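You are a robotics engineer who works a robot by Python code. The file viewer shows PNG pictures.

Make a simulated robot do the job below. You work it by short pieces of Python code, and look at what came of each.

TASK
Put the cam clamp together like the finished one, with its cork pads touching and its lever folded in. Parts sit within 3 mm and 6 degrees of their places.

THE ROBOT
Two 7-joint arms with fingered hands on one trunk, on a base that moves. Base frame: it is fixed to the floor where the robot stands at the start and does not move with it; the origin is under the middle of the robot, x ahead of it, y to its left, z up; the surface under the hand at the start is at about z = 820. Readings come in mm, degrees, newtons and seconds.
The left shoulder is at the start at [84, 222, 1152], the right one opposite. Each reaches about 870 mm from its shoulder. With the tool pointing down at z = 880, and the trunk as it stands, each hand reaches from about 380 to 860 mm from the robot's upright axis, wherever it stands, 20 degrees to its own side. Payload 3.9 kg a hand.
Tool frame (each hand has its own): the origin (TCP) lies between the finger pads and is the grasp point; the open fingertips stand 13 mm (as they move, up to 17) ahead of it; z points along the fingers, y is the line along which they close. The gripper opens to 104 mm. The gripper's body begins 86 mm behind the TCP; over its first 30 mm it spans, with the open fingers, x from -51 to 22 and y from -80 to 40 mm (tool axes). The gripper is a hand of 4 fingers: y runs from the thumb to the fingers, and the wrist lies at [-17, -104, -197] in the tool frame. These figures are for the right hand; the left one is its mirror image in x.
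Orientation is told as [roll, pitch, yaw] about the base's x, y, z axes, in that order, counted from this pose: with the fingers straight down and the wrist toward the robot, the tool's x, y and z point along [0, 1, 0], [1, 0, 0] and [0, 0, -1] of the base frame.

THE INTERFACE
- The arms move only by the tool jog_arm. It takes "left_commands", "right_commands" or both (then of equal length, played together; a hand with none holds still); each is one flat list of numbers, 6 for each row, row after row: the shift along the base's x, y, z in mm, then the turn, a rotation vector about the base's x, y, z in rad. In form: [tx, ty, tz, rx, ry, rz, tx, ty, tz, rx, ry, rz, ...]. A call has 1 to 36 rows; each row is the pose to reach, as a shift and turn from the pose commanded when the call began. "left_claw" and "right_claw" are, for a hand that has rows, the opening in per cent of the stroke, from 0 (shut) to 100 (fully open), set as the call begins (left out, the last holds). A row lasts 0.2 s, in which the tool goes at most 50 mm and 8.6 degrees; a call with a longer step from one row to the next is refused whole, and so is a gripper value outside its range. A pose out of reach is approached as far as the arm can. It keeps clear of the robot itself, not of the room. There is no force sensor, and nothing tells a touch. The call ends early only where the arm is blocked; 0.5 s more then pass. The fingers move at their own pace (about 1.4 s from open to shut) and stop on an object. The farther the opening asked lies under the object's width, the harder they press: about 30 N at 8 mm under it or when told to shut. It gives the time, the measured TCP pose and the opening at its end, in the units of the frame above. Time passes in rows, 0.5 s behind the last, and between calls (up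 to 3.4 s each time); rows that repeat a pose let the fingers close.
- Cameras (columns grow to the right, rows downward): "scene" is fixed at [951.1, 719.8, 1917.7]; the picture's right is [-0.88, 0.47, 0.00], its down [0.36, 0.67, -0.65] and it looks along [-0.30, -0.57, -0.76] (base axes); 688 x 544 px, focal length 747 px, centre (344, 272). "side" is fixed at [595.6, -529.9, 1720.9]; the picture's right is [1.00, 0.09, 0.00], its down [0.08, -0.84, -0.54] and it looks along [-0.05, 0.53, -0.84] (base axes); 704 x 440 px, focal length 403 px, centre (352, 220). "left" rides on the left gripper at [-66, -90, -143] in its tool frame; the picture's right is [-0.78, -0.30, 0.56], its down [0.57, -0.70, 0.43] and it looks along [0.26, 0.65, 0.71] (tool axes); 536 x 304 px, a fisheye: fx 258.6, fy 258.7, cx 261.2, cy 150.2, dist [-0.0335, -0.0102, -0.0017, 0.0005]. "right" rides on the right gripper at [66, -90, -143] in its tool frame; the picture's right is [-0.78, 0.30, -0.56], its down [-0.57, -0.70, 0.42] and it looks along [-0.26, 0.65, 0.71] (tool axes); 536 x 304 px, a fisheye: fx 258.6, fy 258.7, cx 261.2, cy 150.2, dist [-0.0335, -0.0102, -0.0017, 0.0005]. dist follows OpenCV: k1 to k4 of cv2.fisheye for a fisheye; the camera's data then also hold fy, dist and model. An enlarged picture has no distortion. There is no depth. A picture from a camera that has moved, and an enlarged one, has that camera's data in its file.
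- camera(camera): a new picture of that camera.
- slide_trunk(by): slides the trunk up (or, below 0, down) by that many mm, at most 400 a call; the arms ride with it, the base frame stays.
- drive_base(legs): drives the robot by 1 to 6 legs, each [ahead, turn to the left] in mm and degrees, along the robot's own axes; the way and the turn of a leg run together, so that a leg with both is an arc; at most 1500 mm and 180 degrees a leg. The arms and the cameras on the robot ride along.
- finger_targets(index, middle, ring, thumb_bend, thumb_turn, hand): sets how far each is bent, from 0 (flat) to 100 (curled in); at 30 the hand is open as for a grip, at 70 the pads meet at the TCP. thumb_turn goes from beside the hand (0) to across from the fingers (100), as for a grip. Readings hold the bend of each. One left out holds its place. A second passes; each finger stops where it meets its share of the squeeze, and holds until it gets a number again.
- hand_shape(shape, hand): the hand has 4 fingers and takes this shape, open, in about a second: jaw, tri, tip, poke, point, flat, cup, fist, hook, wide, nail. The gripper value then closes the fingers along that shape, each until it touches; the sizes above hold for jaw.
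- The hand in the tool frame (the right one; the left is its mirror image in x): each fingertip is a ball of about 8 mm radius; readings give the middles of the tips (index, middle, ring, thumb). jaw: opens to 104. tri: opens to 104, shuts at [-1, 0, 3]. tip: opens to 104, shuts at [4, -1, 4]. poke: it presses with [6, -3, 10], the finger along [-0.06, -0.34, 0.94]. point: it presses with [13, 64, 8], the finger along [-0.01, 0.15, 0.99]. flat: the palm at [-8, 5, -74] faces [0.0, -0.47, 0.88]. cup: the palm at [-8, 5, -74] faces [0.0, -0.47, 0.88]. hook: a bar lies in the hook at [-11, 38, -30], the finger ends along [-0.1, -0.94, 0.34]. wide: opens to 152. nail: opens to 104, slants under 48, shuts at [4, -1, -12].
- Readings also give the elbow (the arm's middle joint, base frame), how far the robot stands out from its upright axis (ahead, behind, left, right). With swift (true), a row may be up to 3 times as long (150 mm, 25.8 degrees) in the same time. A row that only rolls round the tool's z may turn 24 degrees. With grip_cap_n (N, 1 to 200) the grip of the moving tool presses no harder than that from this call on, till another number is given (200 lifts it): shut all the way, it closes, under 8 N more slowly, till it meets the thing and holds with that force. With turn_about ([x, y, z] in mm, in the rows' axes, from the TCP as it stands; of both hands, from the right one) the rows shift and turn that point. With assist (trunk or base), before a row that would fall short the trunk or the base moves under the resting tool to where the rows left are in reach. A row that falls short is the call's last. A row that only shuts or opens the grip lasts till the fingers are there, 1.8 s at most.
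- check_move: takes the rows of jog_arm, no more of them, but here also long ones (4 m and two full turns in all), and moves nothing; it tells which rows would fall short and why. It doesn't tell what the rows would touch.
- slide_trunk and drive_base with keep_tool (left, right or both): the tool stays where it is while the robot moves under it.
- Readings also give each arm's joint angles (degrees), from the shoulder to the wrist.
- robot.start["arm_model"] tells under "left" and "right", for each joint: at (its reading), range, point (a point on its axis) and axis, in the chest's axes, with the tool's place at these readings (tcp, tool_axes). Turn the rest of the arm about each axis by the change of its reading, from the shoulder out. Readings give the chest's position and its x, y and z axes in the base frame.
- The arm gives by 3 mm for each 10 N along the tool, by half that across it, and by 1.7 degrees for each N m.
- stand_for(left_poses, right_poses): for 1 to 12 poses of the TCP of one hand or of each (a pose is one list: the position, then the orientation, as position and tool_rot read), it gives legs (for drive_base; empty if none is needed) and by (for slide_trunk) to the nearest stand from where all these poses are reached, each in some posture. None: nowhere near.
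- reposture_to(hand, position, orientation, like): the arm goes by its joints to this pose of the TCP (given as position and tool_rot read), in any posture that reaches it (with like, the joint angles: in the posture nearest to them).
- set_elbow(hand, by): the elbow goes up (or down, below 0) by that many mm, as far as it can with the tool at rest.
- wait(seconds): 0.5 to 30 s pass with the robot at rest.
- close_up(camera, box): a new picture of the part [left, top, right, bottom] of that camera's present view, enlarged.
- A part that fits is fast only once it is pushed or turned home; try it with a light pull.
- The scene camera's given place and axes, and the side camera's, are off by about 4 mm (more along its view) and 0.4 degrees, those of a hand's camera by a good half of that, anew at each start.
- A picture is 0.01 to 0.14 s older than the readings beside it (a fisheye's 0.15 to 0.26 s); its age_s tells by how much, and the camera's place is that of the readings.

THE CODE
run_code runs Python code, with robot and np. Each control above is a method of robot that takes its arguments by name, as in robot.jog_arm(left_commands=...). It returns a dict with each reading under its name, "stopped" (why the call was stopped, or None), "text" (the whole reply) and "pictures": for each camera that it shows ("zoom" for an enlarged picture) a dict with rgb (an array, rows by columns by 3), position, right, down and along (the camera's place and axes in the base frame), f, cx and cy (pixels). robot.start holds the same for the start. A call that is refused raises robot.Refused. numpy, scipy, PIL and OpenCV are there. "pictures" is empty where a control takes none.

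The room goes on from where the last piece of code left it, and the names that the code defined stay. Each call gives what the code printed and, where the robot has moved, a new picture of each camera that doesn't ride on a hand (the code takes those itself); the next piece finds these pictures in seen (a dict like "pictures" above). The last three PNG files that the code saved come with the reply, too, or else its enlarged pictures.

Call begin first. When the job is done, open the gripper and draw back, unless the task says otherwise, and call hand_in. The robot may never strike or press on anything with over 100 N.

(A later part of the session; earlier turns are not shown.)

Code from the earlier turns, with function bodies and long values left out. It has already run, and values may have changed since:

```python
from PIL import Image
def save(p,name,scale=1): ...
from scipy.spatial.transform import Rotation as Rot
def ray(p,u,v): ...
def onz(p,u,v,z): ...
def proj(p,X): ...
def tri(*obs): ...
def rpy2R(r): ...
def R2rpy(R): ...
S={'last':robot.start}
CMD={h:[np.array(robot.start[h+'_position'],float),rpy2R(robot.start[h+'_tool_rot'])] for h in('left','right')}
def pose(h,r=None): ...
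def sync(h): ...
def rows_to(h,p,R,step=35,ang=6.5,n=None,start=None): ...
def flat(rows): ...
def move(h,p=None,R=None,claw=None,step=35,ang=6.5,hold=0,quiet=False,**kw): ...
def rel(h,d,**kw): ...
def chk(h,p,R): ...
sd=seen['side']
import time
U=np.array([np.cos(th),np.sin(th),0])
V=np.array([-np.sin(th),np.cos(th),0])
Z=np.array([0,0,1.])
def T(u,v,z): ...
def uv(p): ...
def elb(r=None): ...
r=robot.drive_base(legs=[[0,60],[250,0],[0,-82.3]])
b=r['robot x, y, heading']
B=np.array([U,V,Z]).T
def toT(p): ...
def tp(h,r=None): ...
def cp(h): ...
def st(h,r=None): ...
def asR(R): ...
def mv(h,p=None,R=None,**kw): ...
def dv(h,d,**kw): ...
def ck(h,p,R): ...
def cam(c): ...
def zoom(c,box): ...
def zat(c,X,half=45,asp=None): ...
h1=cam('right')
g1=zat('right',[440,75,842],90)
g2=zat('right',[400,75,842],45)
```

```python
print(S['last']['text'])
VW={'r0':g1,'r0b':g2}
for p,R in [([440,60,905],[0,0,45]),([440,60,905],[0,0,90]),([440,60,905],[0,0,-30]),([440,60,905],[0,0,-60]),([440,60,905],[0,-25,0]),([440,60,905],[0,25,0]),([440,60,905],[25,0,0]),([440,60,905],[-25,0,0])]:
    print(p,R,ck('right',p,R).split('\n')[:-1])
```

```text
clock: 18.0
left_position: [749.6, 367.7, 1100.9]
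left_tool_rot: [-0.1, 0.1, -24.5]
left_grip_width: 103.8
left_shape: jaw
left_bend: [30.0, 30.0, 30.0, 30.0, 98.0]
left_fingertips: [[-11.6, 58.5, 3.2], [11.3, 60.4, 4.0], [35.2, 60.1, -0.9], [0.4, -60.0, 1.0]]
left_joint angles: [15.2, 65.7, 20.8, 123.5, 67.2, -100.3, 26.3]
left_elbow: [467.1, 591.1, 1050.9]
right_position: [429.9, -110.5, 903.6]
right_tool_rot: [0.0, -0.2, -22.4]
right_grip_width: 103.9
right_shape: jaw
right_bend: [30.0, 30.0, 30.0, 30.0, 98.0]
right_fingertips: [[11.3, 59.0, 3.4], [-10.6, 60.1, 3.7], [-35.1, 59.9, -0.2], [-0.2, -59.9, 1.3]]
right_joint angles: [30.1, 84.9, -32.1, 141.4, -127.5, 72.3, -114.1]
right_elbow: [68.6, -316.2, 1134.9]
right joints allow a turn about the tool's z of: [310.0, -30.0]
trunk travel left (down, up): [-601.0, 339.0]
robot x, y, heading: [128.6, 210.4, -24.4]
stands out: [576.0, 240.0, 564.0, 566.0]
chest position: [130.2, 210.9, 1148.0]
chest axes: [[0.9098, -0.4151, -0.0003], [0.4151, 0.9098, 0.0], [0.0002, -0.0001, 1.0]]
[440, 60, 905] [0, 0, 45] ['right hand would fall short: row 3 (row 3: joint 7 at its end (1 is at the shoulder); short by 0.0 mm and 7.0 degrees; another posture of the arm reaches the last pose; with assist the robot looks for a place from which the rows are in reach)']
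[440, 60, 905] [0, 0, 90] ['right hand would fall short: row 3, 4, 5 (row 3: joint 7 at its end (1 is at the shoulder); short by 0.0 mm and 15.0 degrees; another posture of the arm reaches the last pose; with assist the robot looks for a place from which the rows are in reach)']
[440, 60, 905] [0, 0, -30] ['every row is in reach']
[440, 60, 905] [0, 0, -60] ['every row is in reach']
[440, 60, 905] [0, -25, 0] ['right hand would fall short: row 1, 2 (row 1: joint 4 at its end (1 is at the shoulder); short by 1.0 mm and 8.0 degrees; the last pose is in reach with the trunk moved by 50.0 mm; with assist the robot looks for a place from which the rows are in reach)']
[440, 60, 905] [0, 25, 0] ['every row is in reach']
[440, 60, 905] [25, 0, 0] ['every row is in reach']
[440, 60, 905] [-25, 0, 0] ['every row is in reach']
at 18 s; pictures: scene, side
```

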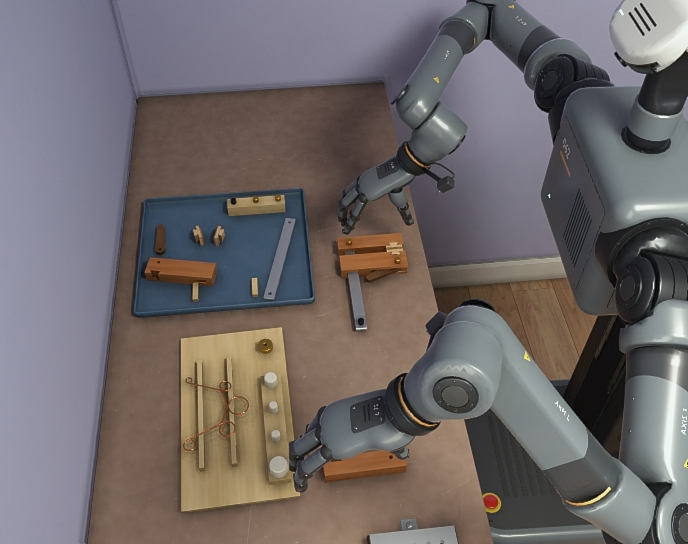

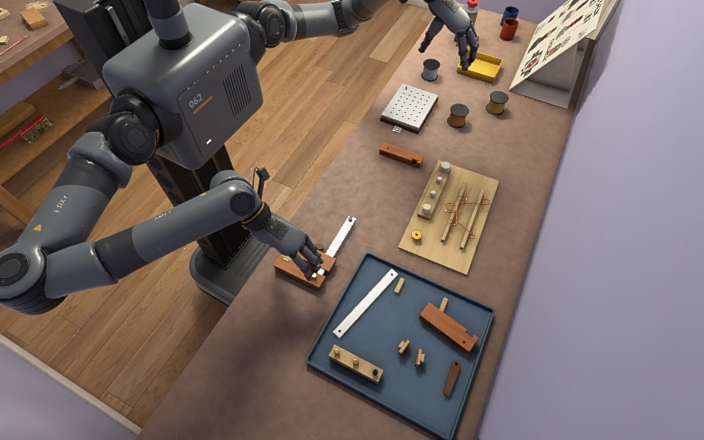

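```python
def look(h,name,X,half=90):
    robot.wait(seconds=0.5); S['last']=robot.wait(seconds=0.5)
    g=zat(h,X,half); VW[name]=g; return g
def sheet(ps,name,scale=1,cols=None):
    ims=[Image.fromarray(np.asarray(p['rgb'] if isinstance(p,dict) else p).astype(np.uint8)) for p in ps]
    ims=[i.resize((int(i.width*scale),int(i.height*scale)),Image.LANCZOS) for i in ims]
    cols=cols or len(ims); rows=-(-len(ims)//cols); w=max(i.width for i in ims); hh=max(i.height for i in ims)
    o=Image.new('RGB',(w*cols,hh*rows))
    for k,i in enumerate(ims): o.paste(i,((k%cols)*w,(k//cols)*hh))
    o.save(name)
C=[445,75,842]
mv('right',[450,40,915],[0,0,-45]); save(look('right','r1',C),'a.png',2)
mv('right',[470,40,915],[0,0,22]); save(look('right','r2',C),'b.png',2)
mv('right',[480,60,930],[0,25,0]); save(look('right','r3',C),'c.png',2)
```

```text
right pos [450.1  40.1 915.4] rot [  0.3   0.  -45.2] w 103.9 | cmd [450.  40. 915.] [  0.   0. -45.] | J [  46   69  -43  135 -132  111  -75] elb [ 262. -226. 1106.] | stop None t 19.9
right pos [472.6  40.6 913.3] rot [-0.  -0.1 22. ] w 103.9 | cmd [470.  40. 915.] [ 0.  0. 22.] | J [  39   98  -45  131 -106   45 -149] elb [ 162. -265. 1197.] | stop None t 23.6
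right pos [481.3  60.6 929.6] rot [-0.1 24.9 -0.4] w 103.9 | cmd [480.  60. 930.] [-0. 25. -0.] | J [  55   74  -50  114 -101   85 -131] elb [ 264. -230. 1145.] | stop None t 26.2
at 27 s; pictures: scene, side, a.png, b.png, c.png
```

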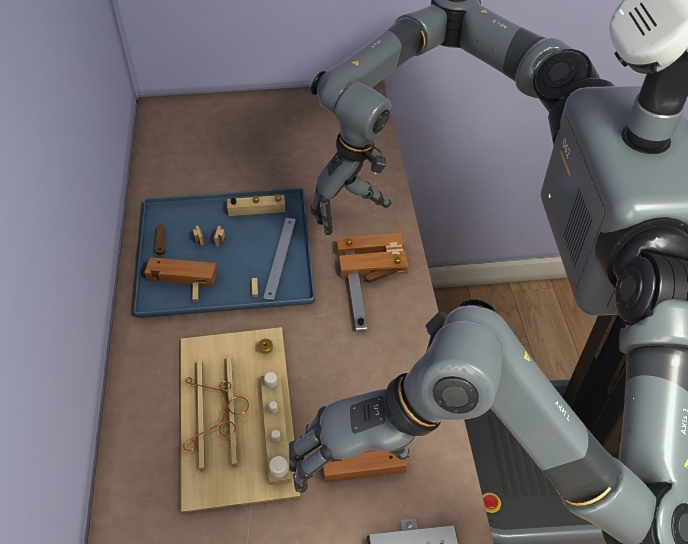

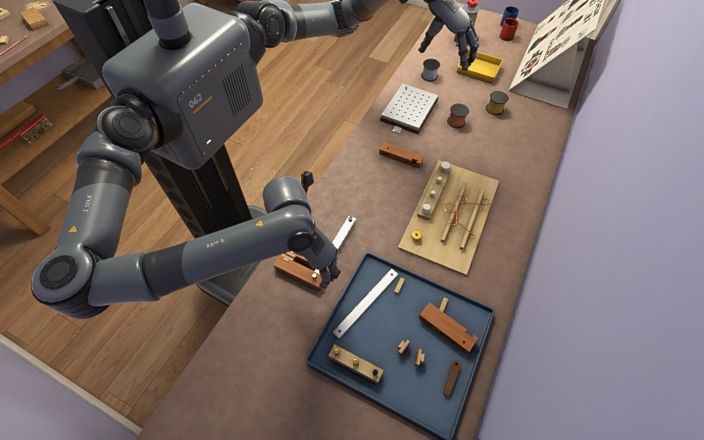

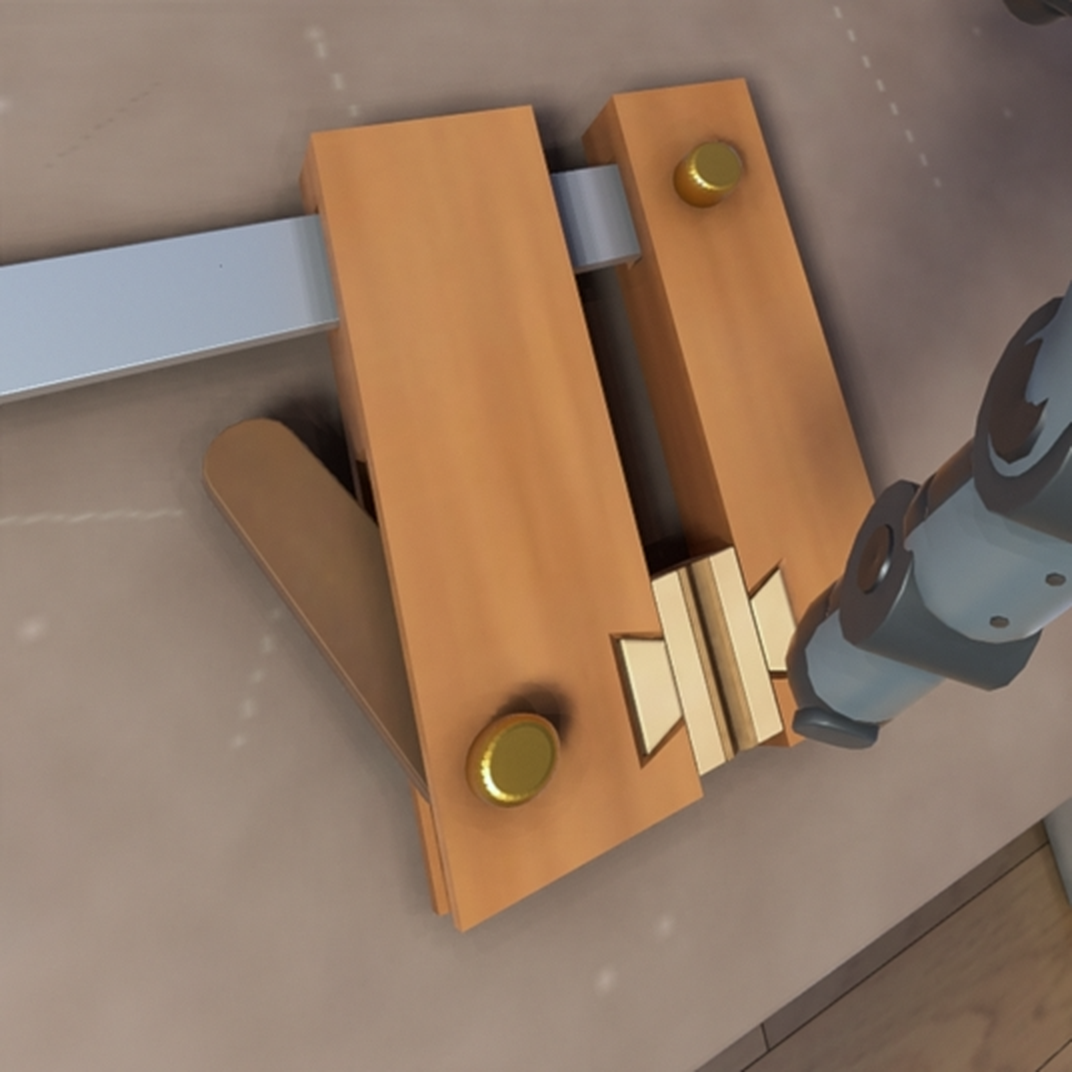

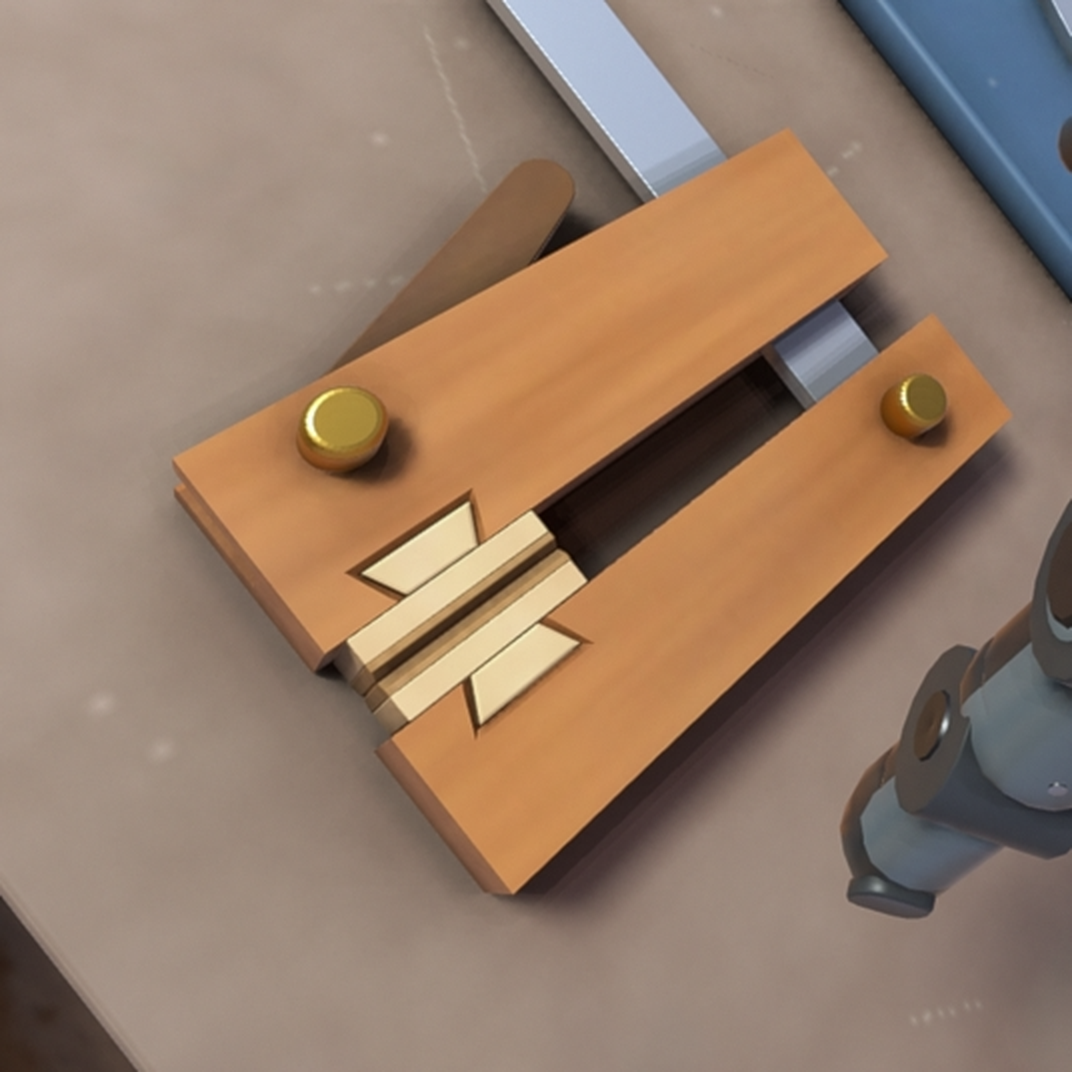

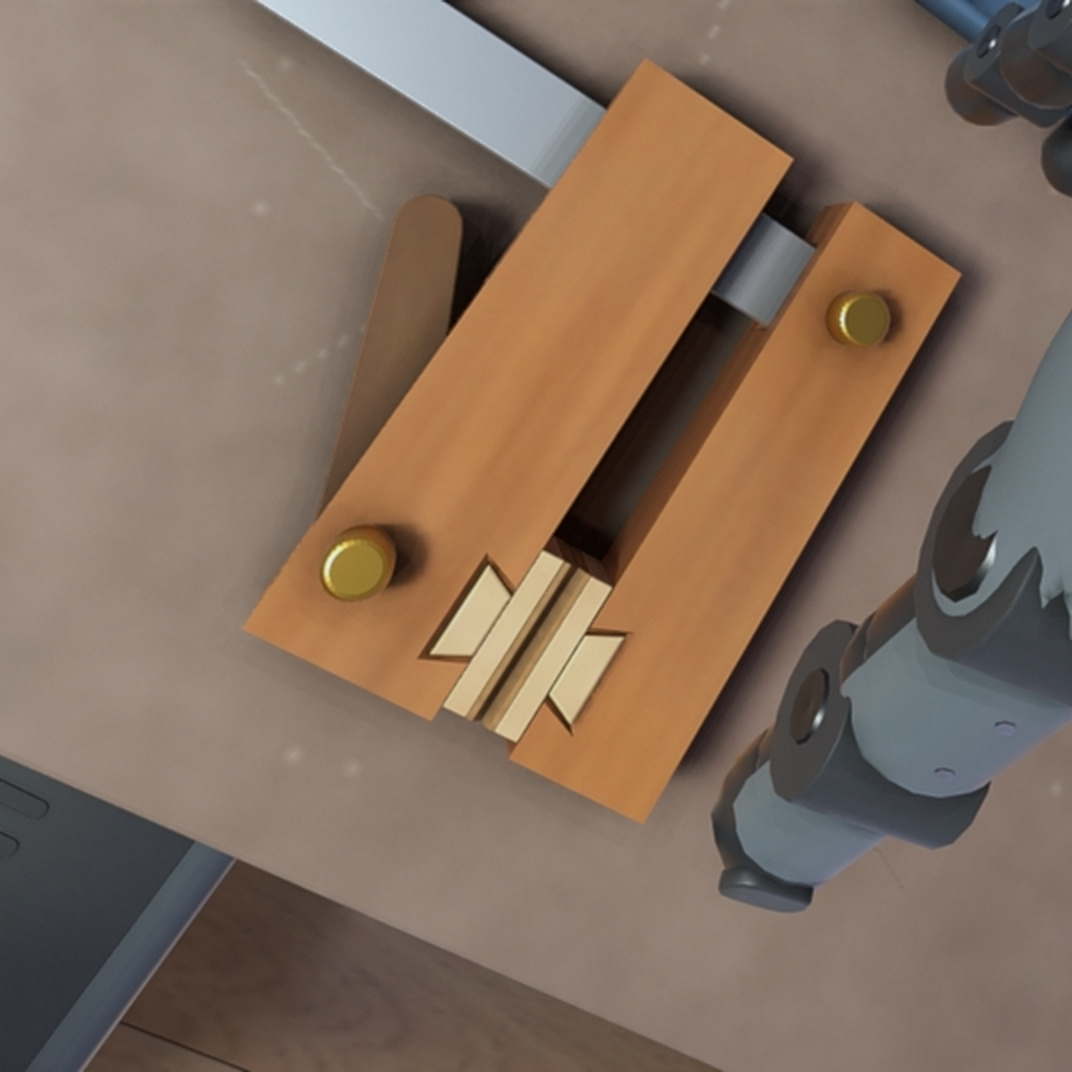

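```python
from scipy.optimize import least_squares
def h2(x,y,s=2): return ((x+.5)/s-.5,(y+.5)/s-.5)
CL={'r0':dict(A=(594,44),B=(741,149),C=(428,758),D=(180,640),E=(805,194),F=(912,270),H=(523,808),P1=(841,287),P2=(347,532)),
'r1':dict(A=(311,133),B=(532,105),C=(703,797),D=(463,932),E=(614,96),F=(745,78),P1=(716,165),P2=(516,762)),
'r2':dict(A=(790,127),B=(888,257),C=(323,657),D=(173,460),E=(935,314),F=(1013,415),G=(513,894),H=(388,741),P1=(924,397),P2=(345,418)),
'r3':dict(A=(646,58),B=(794,160),C=(432,721),D=(244,628),E=(855,201),F=(962,274),G=(644,824),H=(510,757),P1=(864,317),P2=(355,567))}
PT={}
for k in 'A B C D E F G H P1 P2'.split():
    X,e=tri(*[(VW[n],*h2(*c[k])) for n,c in CL.items() if k in c]); PT[k]=X; print(k,X,np.round(e,2))
for n in CL:
    g=VW[n]; p,R=g['tp']; print(n,R.T@(g['position']-p),np.round(100*R.T@g['along'],2),g['f'],g['cx'],g['cy'])
mv('right',[440,60,915],[25,0,0]); save(look('right','r4',C),'a.png',2)
mv('right',[450,50,915],[-25,0,0]); save(look('right','r5',C),'b.png',2)
mv('right',[470,50,915],[0,15,-85]); save(look('right','r6',C),'c.png',2)
```

```text
A [515.2 118.8 844.2] [0.5 1.1 0.3 0.7]
B [515.3  81.7 843.8] [0.2 0.8 0.4 0.9]
C [389.5  81.  844.5] [0.4 1.2 0.3 1.1]
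D [389.3 118.3 843.6] [0.5 1.1 0.3 1.2]
E [515.5  65.1 843.8] [0.1 1.1 0.3 0.8]
F [515.7  35.7 844. ] [0.2 0.9 0.5 1. ]
G [390.3  35.  844. ] [0.8 0.8]
H [390.   64.6 842.9] [0.1 0.9 0.8]
P1 [494.2  52.7 853.1] [0.3 1.  0.4 1. ]
P2 [408.3 108.9 854. ] [0.3 1.3 0.1 1. ]
r0 [  66.   -88.9 -143.1] [-26.4  64.8  71.4] 634.2 440.6 82.3
r1 [  66.6  -90.2 -143.3] [-26.4  64.8  71.4] 557.9 504.7 22.1
r2 [  65.9  -91.4 -142.8] [-26.5  64.8  71.5] 567.3 534.0 100.9
r3 [  65.2  -89.5 -144.4] [-26.5  64.7  71.5] 606.4 477.6 73.1
right pos [440.4  59.9 914.6] rot [25.   0.1 -0.2] w 103.9 | cmd [440.  60. 915.] [25.  0. -0.] | J [  27  110  -42  137 -106   24 -116] elb [ 121. -260. 1238.] | stop None t 28.7
right pos [451.7  49.8 914.6] rot [-25.1  -0.1  -0.2] w 103.9 | cmd [450.  50. 915.] [-25.   0.  -0.] | J [  53   69  -52  138 -139  104 -120] elb [ 280. -218. 1117.] | stop None t 31.8
right pos [471.2  48.9 914.7] rot [ -0.1  14.8 -85.2] w 103.9 | cmd [470.  50. 915.] [  0.  15. -85.] | J [  70   70  -68  117 -103  103  -37] elb [ 299. -206. 1173.] | stop None t 36.1
at 37 s; pictures: scene, side, a.png, b.png, c.png
```

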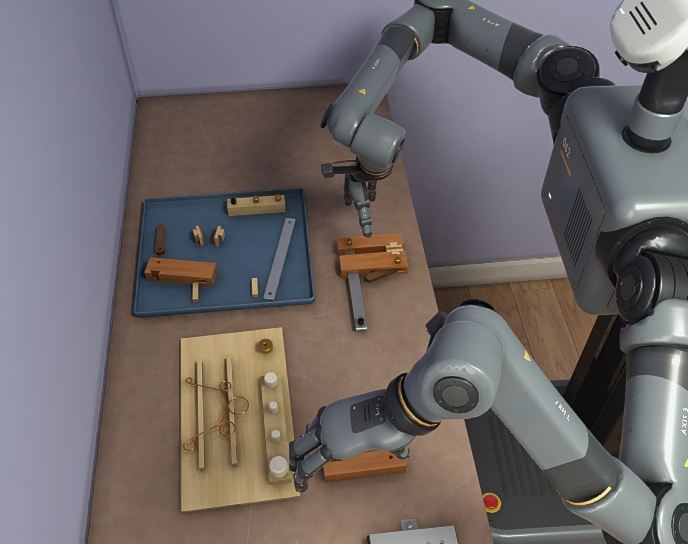

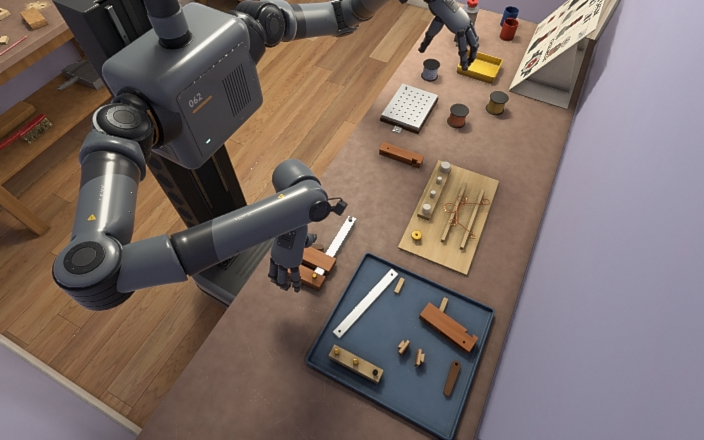

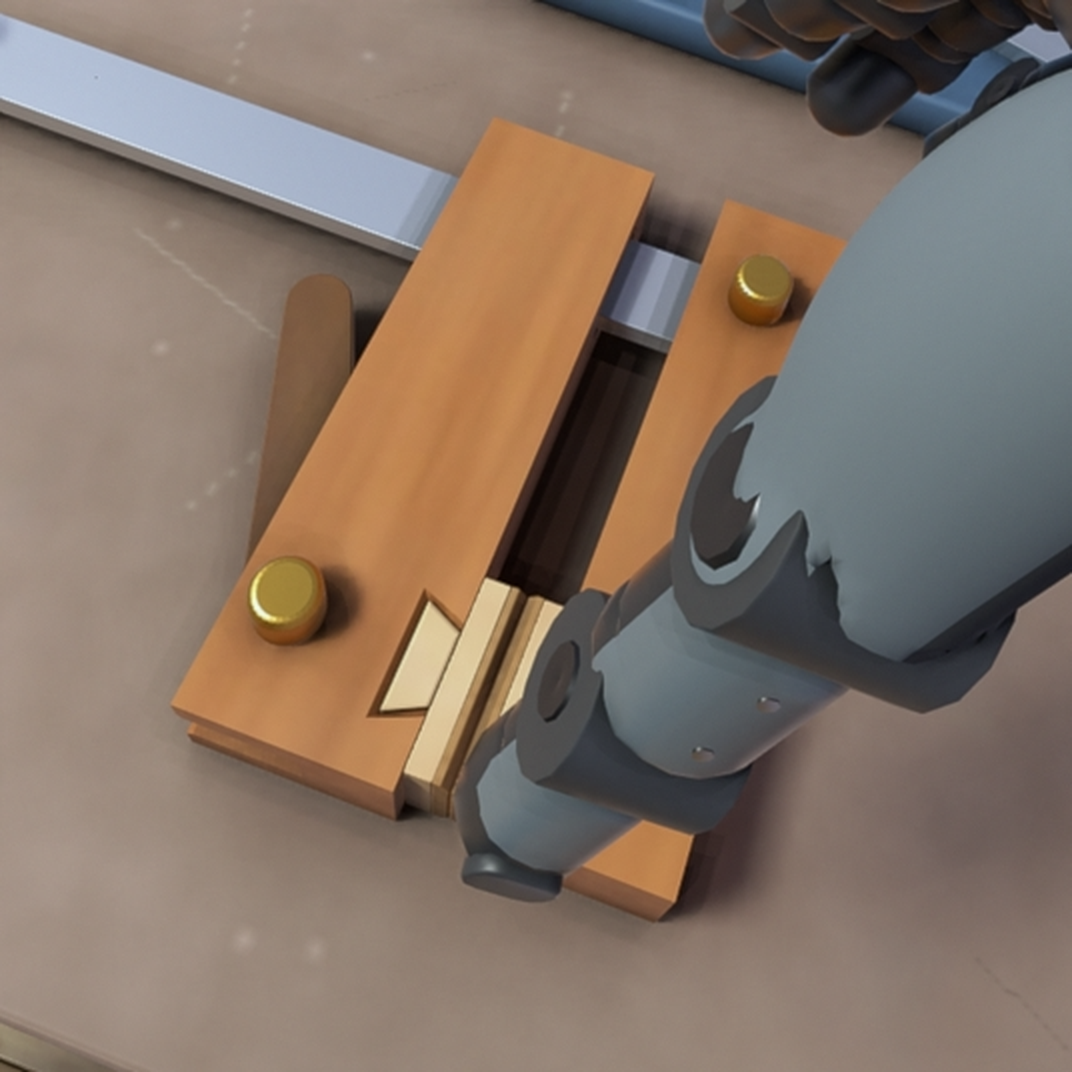

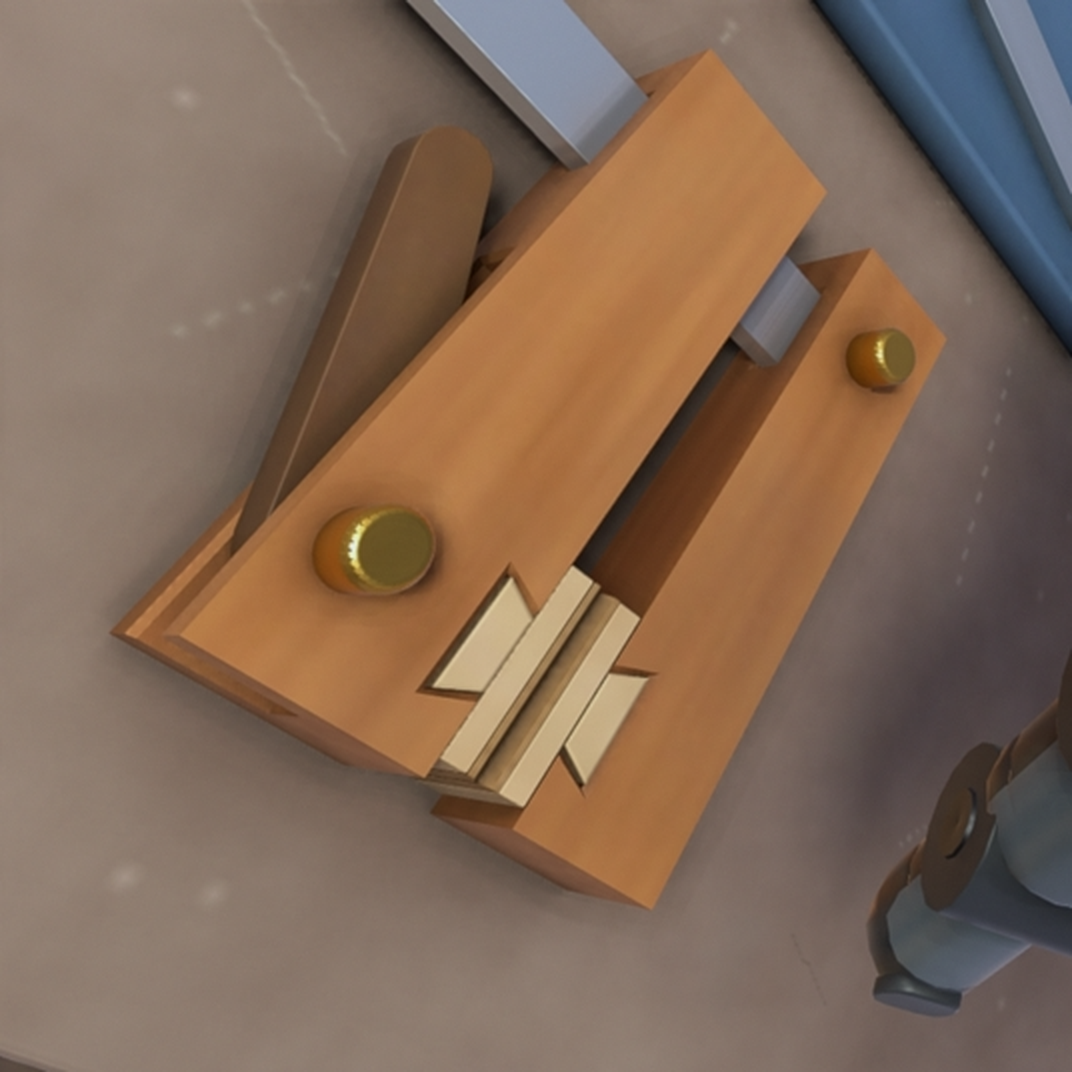

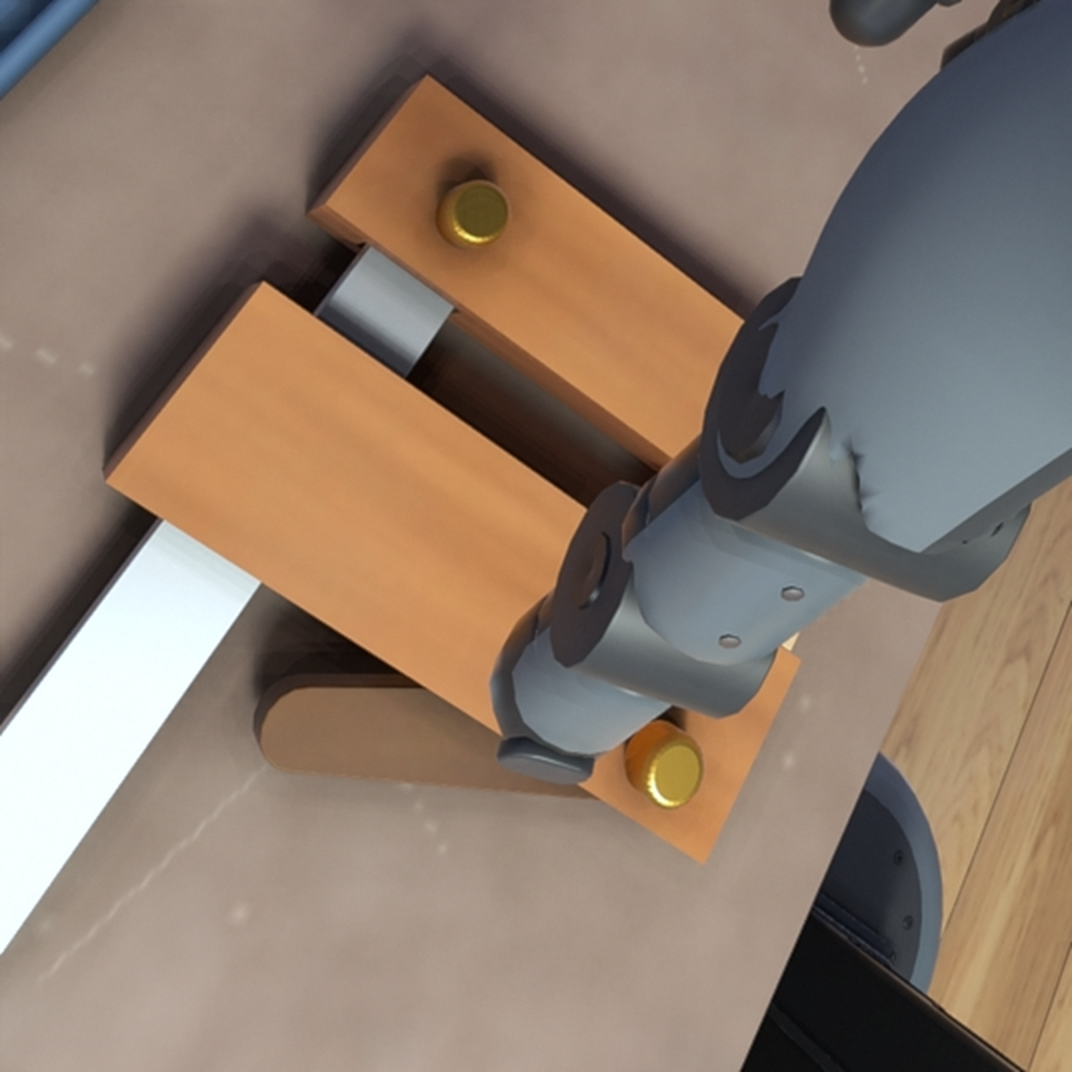

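```python
from scipy.ndimage import map_coordinates, gaussian_filter
from PIL import ImageDraw
def projN(p,X):
    R=np.array([p['right'],p['down'],p['along']])
    c=(np.atleast_2d(X)-p['position'])@R.T
    return np.c_[p['cx']+p['f']*c[:,0]/c[:,2],p['cy']+p.get('fy',p['f'])*c[:,1]/c[:,2]]
def camR(p): return np.array([p['right'],p['down'],p['along']]).T
def adj(p,e):
    """apply offset e (3 mm shift in camera axes, 3 deg rotvec in camera axes)"""
    q=dict(p); R=camR(p)
    q['position']=p['position']+R@e[:3]
    R=R@Rot.from_rotvec(np.radians(e[3:6])).as_matrix()
    q['right'],q['down'],q['along']=R.T
    return q
def seg(a,b,sp=2.5,t0=.06,t1=.94):
    a=np.array(a,float);b=np.array(b,float)
    n=sp if isinstance(sp,int) else max(3,int(np.linalg.norm(b-a)/sp))
    t=np.linspace(t0,t1,n)[:,None]; d=(b-a)/np.linalg.norm(b-a)
    return np.c_[a+(b-a)*t,np.tile(d,(n,1))]
def circ(c,r,n=24,a0=0,a1=360):
    a=np.radians(np.linspace(a0,a1,n,endpoint=(a1-a0<360)))
    return np.c_[c[0]+r*np.cos(a),c[1]+r*np.sin(a),np.full(n,c[2]),-np.sin(a),np.cos(a),np.zeros(n)]
def xf(E,p,R):
    return np.c_[E[:,:3]@R.T+p,E[:,3:]@R.T]
def Rz(a): return Rot.from_euler('z',a,degrees=True).as_matrix()
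def sm(p):
    if '_sm' not in p: p['_sm']=gaussian_filter(np.asarray(p['rgb'],float),(0.8,0.8,0))
    return p['_sm']
def find_edges(img,q,E,rng,thr=4):
    a=projN(q,E[:,:3]); b=projN(q,E[:,:3]+E[:,3:]*.5); t=b-a; t/=np.linalg.norm(t,axis=1)[:,None]+1e-9
    n=np.c_[-t[:,1],t[:,0]]
    s=np.arange(-rng-1,rng+1.01,.25)
    prof=0
    for k in(-1.5,0,1.5):
        P=a[:,None,:]+s[None,:,None]*n[:,None,:]+k*t[:,None,:]
        prof=prof+np.stack([map_coordinates(img[...,c],[P[...,1],P[...,0]],order=1,mode='nearest') for c in range(3)],-1)/3
    g=np.linalg.norm(prof[:,4:]-prof[:,:-4],axis=-1); s2=s[2:-2]
    w=np.exp(-.5*(s2/(rng*.9))**2)
    i=np.argmax(g*w,1); ok=(i>2)&(i<len(s2)-3)
    off=np.zeros(len(a)); gm=g[np.arange(len(a)),i]
    for j in np.where(ok)[0]:
        lo=max(0,i[j]-4); hi=min(len(s2),i[j]+5); ww=np.clip(g[j,lo:hi]-.6*gm[j],0,None); off[j]=(ww*s2[lo:hi]).sum()/(ww.sum()+1e-9)
    H,W=img.shape[:2]
    ok&=(gm>thr)&(a[:,0]>3)&(a[:,0]<W-4)&(a[:,1]>3)&(a[:,1]<H-4)
    return a+off[:,None]*n,n,ok
def efit(fn,x0,views,rngs=(8,5,3,2),prior=None,thr=4,verbose=True):
    """fn(x,i)->(camera, edges) for view i"""
    x=np.array(x0,float)
    for rg in rngs:
        M=[]
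        for i,p in enumerate(views):
            q,E=fn(x,i); M.append(find_edges(sm(p),q,E,rg,thr))
        def res(x):
            o=[]
            for i,(t,n,ok) in enumerate(M):
                q,E=fn(x,i); o.append((((projN(q,E[:,:3])-t)*n).sum(1))[ok])
            o=np.concatenate(o); c=max(.4,rg/6); o=np.sign(o)*c*np.sqrt(np.log1p((o/c)**2))
            return np.r_[o,prior(x)] if prior else o
        r=least_squares(res,x,x_scale=1.0,diff_step=None,max_nfev=40); x=r.x
    if verbose:
        for i,(t,n,ok) in enumerate(M):
            q,E=fn(x,i); e=np.abs(((projN(q,E[:,:3])-t)*n).sum(1))[ok]
            print(' view',i,'n',ok.sum(),'/',len(ok),'med px %.2f'%(np.median(e) if len(e) else -1),end=';')
        print()
    return x
def overlay(p,E=None,q=None,scale=2,pts=None,col=(255,0,0)):
    q=q or p
    im=Image.fromarray(np.asarray(p['rgb']).astype(np.uint8)); im=im.resize((int(im.width*scale),int(im.height*scale)),Image.LANCZOS); d=ImageDraw.Draw(im)
    if E is not None:
        for x,y in (projN(q,E[:,:3])+.5)*scale-.5: d.ellipse([x-1,y-1,x+1,y+1],fill=col)
    if pts is not None:
        for x,y in (projN(q,np.array(pts,float))+.5)*scale-.5: d.line([x-7,y,x+7,y],fill=(0,255,0)); d.line([x,y-7,x,y+7],fill=(0,255,0))
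    return np.array(im)
def rect(x0,x1,y0,y1,z,ns=(40,12)):
    return np.r_[seg([x0,y0,z],[x1,y0,z],ns[0]),seg([x0,y1,z],[x1,y1,z],ns[0]),seg([x0,y0,z],[x0,y1,z],ns[1]),seg([x1,y0,z],[x1,y1,z],ns[1])]
def model_edges(m):
    u,v,z,yaw,L,wf,gap,ws=m
    E=np.r_[rect(0,L,0,wf,0),rect(0,L,wf+gap,wf+gap+ws,0)]
    return xf(E,np.array([u,v,z]),Rz(yaw))
names=['r0','r1','r2','r3','r4','r5','r6']; vs=[VW[n] for n in names]
def fn(x,i): return adj(adj(vs[i],x[8:14]),x[14+6*i:20+6*i]),model_edges(x[:8])
sig=np.array([.3,.3,.3,.06,.06,.06])
def pr(x): return np.r_[x[8:11]/2.5,x[11:14]/.25,(x[14:].reshape(-1,6)/sig).ravel()]*.7
x0=np.r_[390,35.3,844,.2,125.7,29.5,16.5,37.2,np.zeros(6+6*len(vs))]
t=time.time(); x=efit(fn,x0,vs,rngs=(10,6,3,2),prior=pr); print(time.time()-t)
np.set_printoptions(precision=2,suppress=True)
print(x[:8],x[8:14]); print(x[14:].reshape(-1,6))
XR=x.copy()
sheet([overlay(vs[i],fn(x,i)[1],fn(x,i)[0],1) for i in range(1,7)],'a.png',1,3)
```

```text
view 0 n 201 / 208 med px 0.09; view 1 n 193 / 208 med px 0.08; view 2 n 208 / 208 med px 0.10; view 3 n 208 / 208 med px 0.06; view 4 n 159 / 208 med px 0.09; view 5 n 208 / 208 med px 0.08; view 6 n 162 / 208 med px 0.07;
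21.301703929901123
[388.09  35.98 845.3    0.43 127.28  30.2   16.23  37.85] [ 0.69 -0.34 -4.17  0.11 -0.25  0.02]
[[-0.03  0.01 -0.49  0.03  0.   -0.  ]
 [ 0.34 -0.06  0.49  0.01  0.08  0.03]
 [ 0.52 -0.46 -0.33  0.06  0.04 -0.  ]
 [-0.47  0.33 -0.14 -0.06 -0.1   0.02]
 [ 0.57 -0.16  0.68  0.02  0.1  -0.  ]
 [-0.35  0.16 -0.39 -0.03 -0.05 -0.04]
 [-0.57  0.17  0.11 -0.01 -0.1   0.  ]]
at 37 s; pictures: a.png
```

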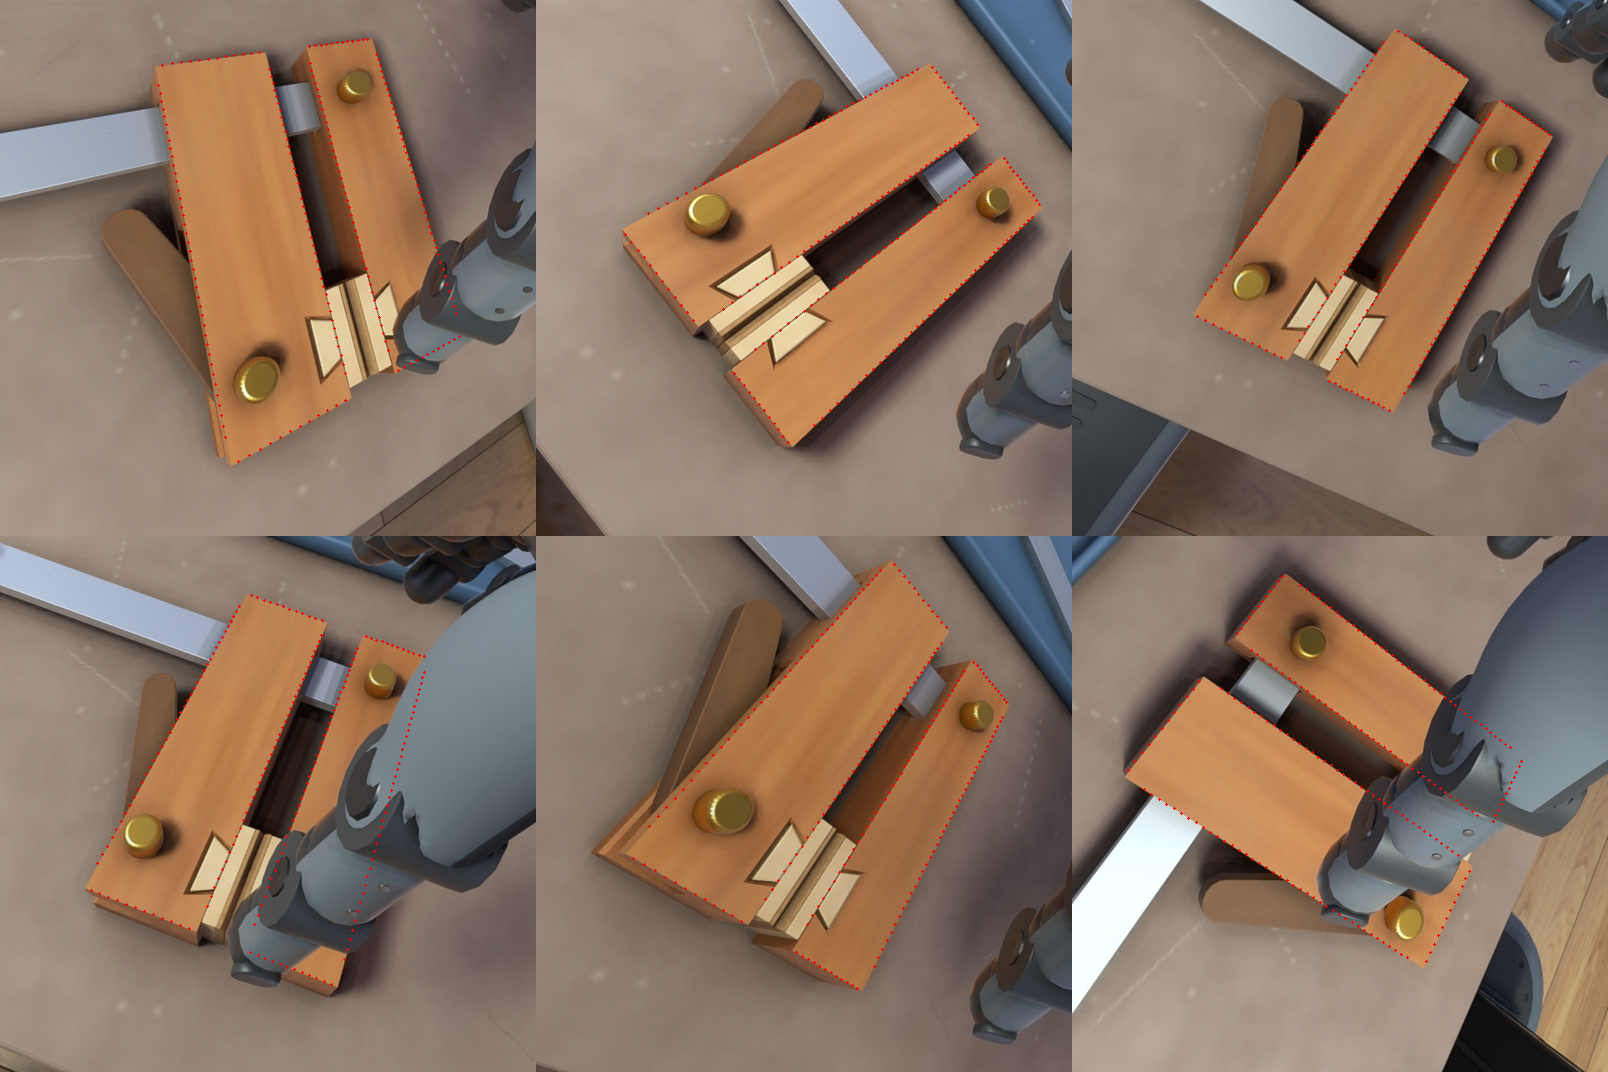

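```python
P=[([470,30,1010],[0,0,-30]),([520,0,1000],[0,20,0]),([420,-50,960],[0,0,0]),([540,30,900],[0,10,0]),([430,-30,890],[0,0,15]),([470,0,890],[0,0,-30])]
for k,(p,R) in enumerate(P):
    c=ck('right',p,R)
    if not c.startswith('every'): print(k,c); continue
    mv('right',p,R); look('right','r%d'%(7+k),C,80); names.append('r%d'%(7+k))
vs=[VW[n] for n in names]
x0=np.r_[XR,np.zeros(6*(len(vs)-7))]
x=efit(fn,x0,vs,rngs=(8,4,2),prior=pr)
print(x[:8],x[8:14]); print(x[14:].reshape(-1,6))
XR=x.copy()
for i,g in enumerate(vs):
    p,R=g['tp']; print(names[i],R.T@(g['position']-p),R.T@(fn(x,i)[0]['position']-p))
sheet([overlay(vs[i],fn(x,i)[1],fn(x,i)[0],1) for i in range(7,len(vs))],'a.png',1,3)
```

```text
right pos [ 469.98   29.44 1008.4 ] rot [  0.   -0.4 -29.9] w 103.9 | cmd [ 470.   30. 1010.] [  0.   0. -30.] | J [  78   90  -61  134 -110   90  -89] elb [ 224. -242. 1236.] | stop None t 39.4
right pos [520.92  -0.69 999.9 ] rot [ 0.2 20.   0.2] w 103.9 | cmd [ 520.   -0. 1000.] [ 0. 20. -0.] | J [  72   88  -63  108  -89   77 -144] elb [ 231. -243. 1216.] | stop None t 42.1
right pos [420.54 -51.36 957.6 ] rot [ 0.2 -0.2 -0.1] w 103.9 | cmd [420. -50. 960.] [-0.  0. -0.] | J [  64  129  -71  142  -98   39 -139] elb [  43. -229. 1286.] | stop None t 45.1
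right pos [540.4   33.25 899.7 ] rot [ 0.  10.2 -0.1] w 103.9 | cmd [540.  30. 900.] [ 0. 10.  0.] | J [  65   81  -68  114 -109   63 -129] elb [ 253. -237. 1183.] | stop None t 47.6
right pos [432.25 -27.21 888.7 ] rot [-0.1 -0.2 15.1] w 103.9 | cmd [430. -30. 890.] [-0.  0. 15.] | J [  52  116  -71  137 -107   28 -147] elb [  99. -251. 1261.] | stop None t 49.9
right pos [471.65   0.07 888.2 ] rot [ -0.1   0.  -30.2] w 103.9 | cmd [470.   0. 890.] [  0.   0. -30.] | J [  61   88  -66  135 -129   80  -84] elb [ 220. -252. 1189.] | stop None t 53.3
 view 0 n 201 / 208 med px 0.10; view 1 n 190 / 208 med px 0.09; view 2 n 208 / 208 med px 0.08; view 3 n 208 / 208 med px 0.07; view 4 n 159 / 208 med px 0.09; view 5 n 208 / 208 med px 0.10; view 6 n 162 / 208 med px 0.06; view 7 n 208 / 208 med px 0.08; view 8 n 208 / 208 med px 0.10; view 9 n 207 / 208 med px 0.07; view 10 n 208 / 208 med px 0.06; view 11 n 208 / 208 med px 0.08; view 12 n 204 / 208 med px 0.08;
[388.15  36.36 845.32   0.3  127.36  30.23  16.23  37.87] [ 0.95 -0.87 -4.24  0.05 -0.27  0.17]
[[-0.13  0.07 -0.5   0.02 -0.01 -0.01]
 [ 0.18  0.12  0.43 -0.02  0.07  0.02]
 [ 0.46 -0.33 -0.24  0.05  0.05 -0.02]
 [-0.51  0.39 -0.15 -0.07 -0.11  0.  ]
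 [ 0.45 -0.1   0.74  0.02  0.1  -0.  ]
 [-0.41  0.24 -0.44 -0.05 -0.06 -0.07]
 [-0.7   0.4   0.02 -0.05 -0.12 -0.02]
 [ 0.3  -0.05  0.51  0.07  0.08 -0.03]
 [-0.28 -0.29  0.37  0.08 -0.01  0.04]
 [ 0.03 -0.29  0.02  0.01  0.    0.06]
 [ 0.18 -0.45 -0.41  0.01 -0.    0.05]
 [-0.12  0.61 -0.26 -0.08 -0.06 -0.03]
 [ 0.56 -0.33 -0.16  0.03  0.05  0.01]]
r0 [  66.01  -88.9  -143.11] [  67.08  -91.16 -147.29]
r1 [  66.62  -90.2  -143.33] [  67.17  -91.8  -146.99]
r2 [  65.92  -91.4  -142.76] [  66.69  -93.03 -147.25]
r3 [  65.22  -89.46 -144.44] [  66.31  -91.83 -148.02]
r4 [  67.76  -90.96 -144.49] [  68.14  -92.12 -148.17]
r5 [  64.63  -88.93 -143.12] [  65.81  -91.35 -147.04]
r6 [  65.77  -89.72 -143.85] [  66.97  -92.05 -147.21]
r7 [  66.37  -90.5  -143.88] [  66.9   -91.9  -147.63]
r8 [  65.13  -91.29 -143.16] [  66.3   -92.79 -146.78]
r9 [  65.9   -90.38 -143.59] [  66.93  -92.01 -147.64]
r10 [  65.64  -90.41 -143.29] [  66.75  -92.16 -147.8 ]
r11 [  66.04  -89.1  -142.87] [  66.73  -91.59 -146.66]
r12 [  66.33  -91.04 -142.1 ] [  67.01  -92.6  -146.59]
at 54 s; pictures: scene, side, a.png
```

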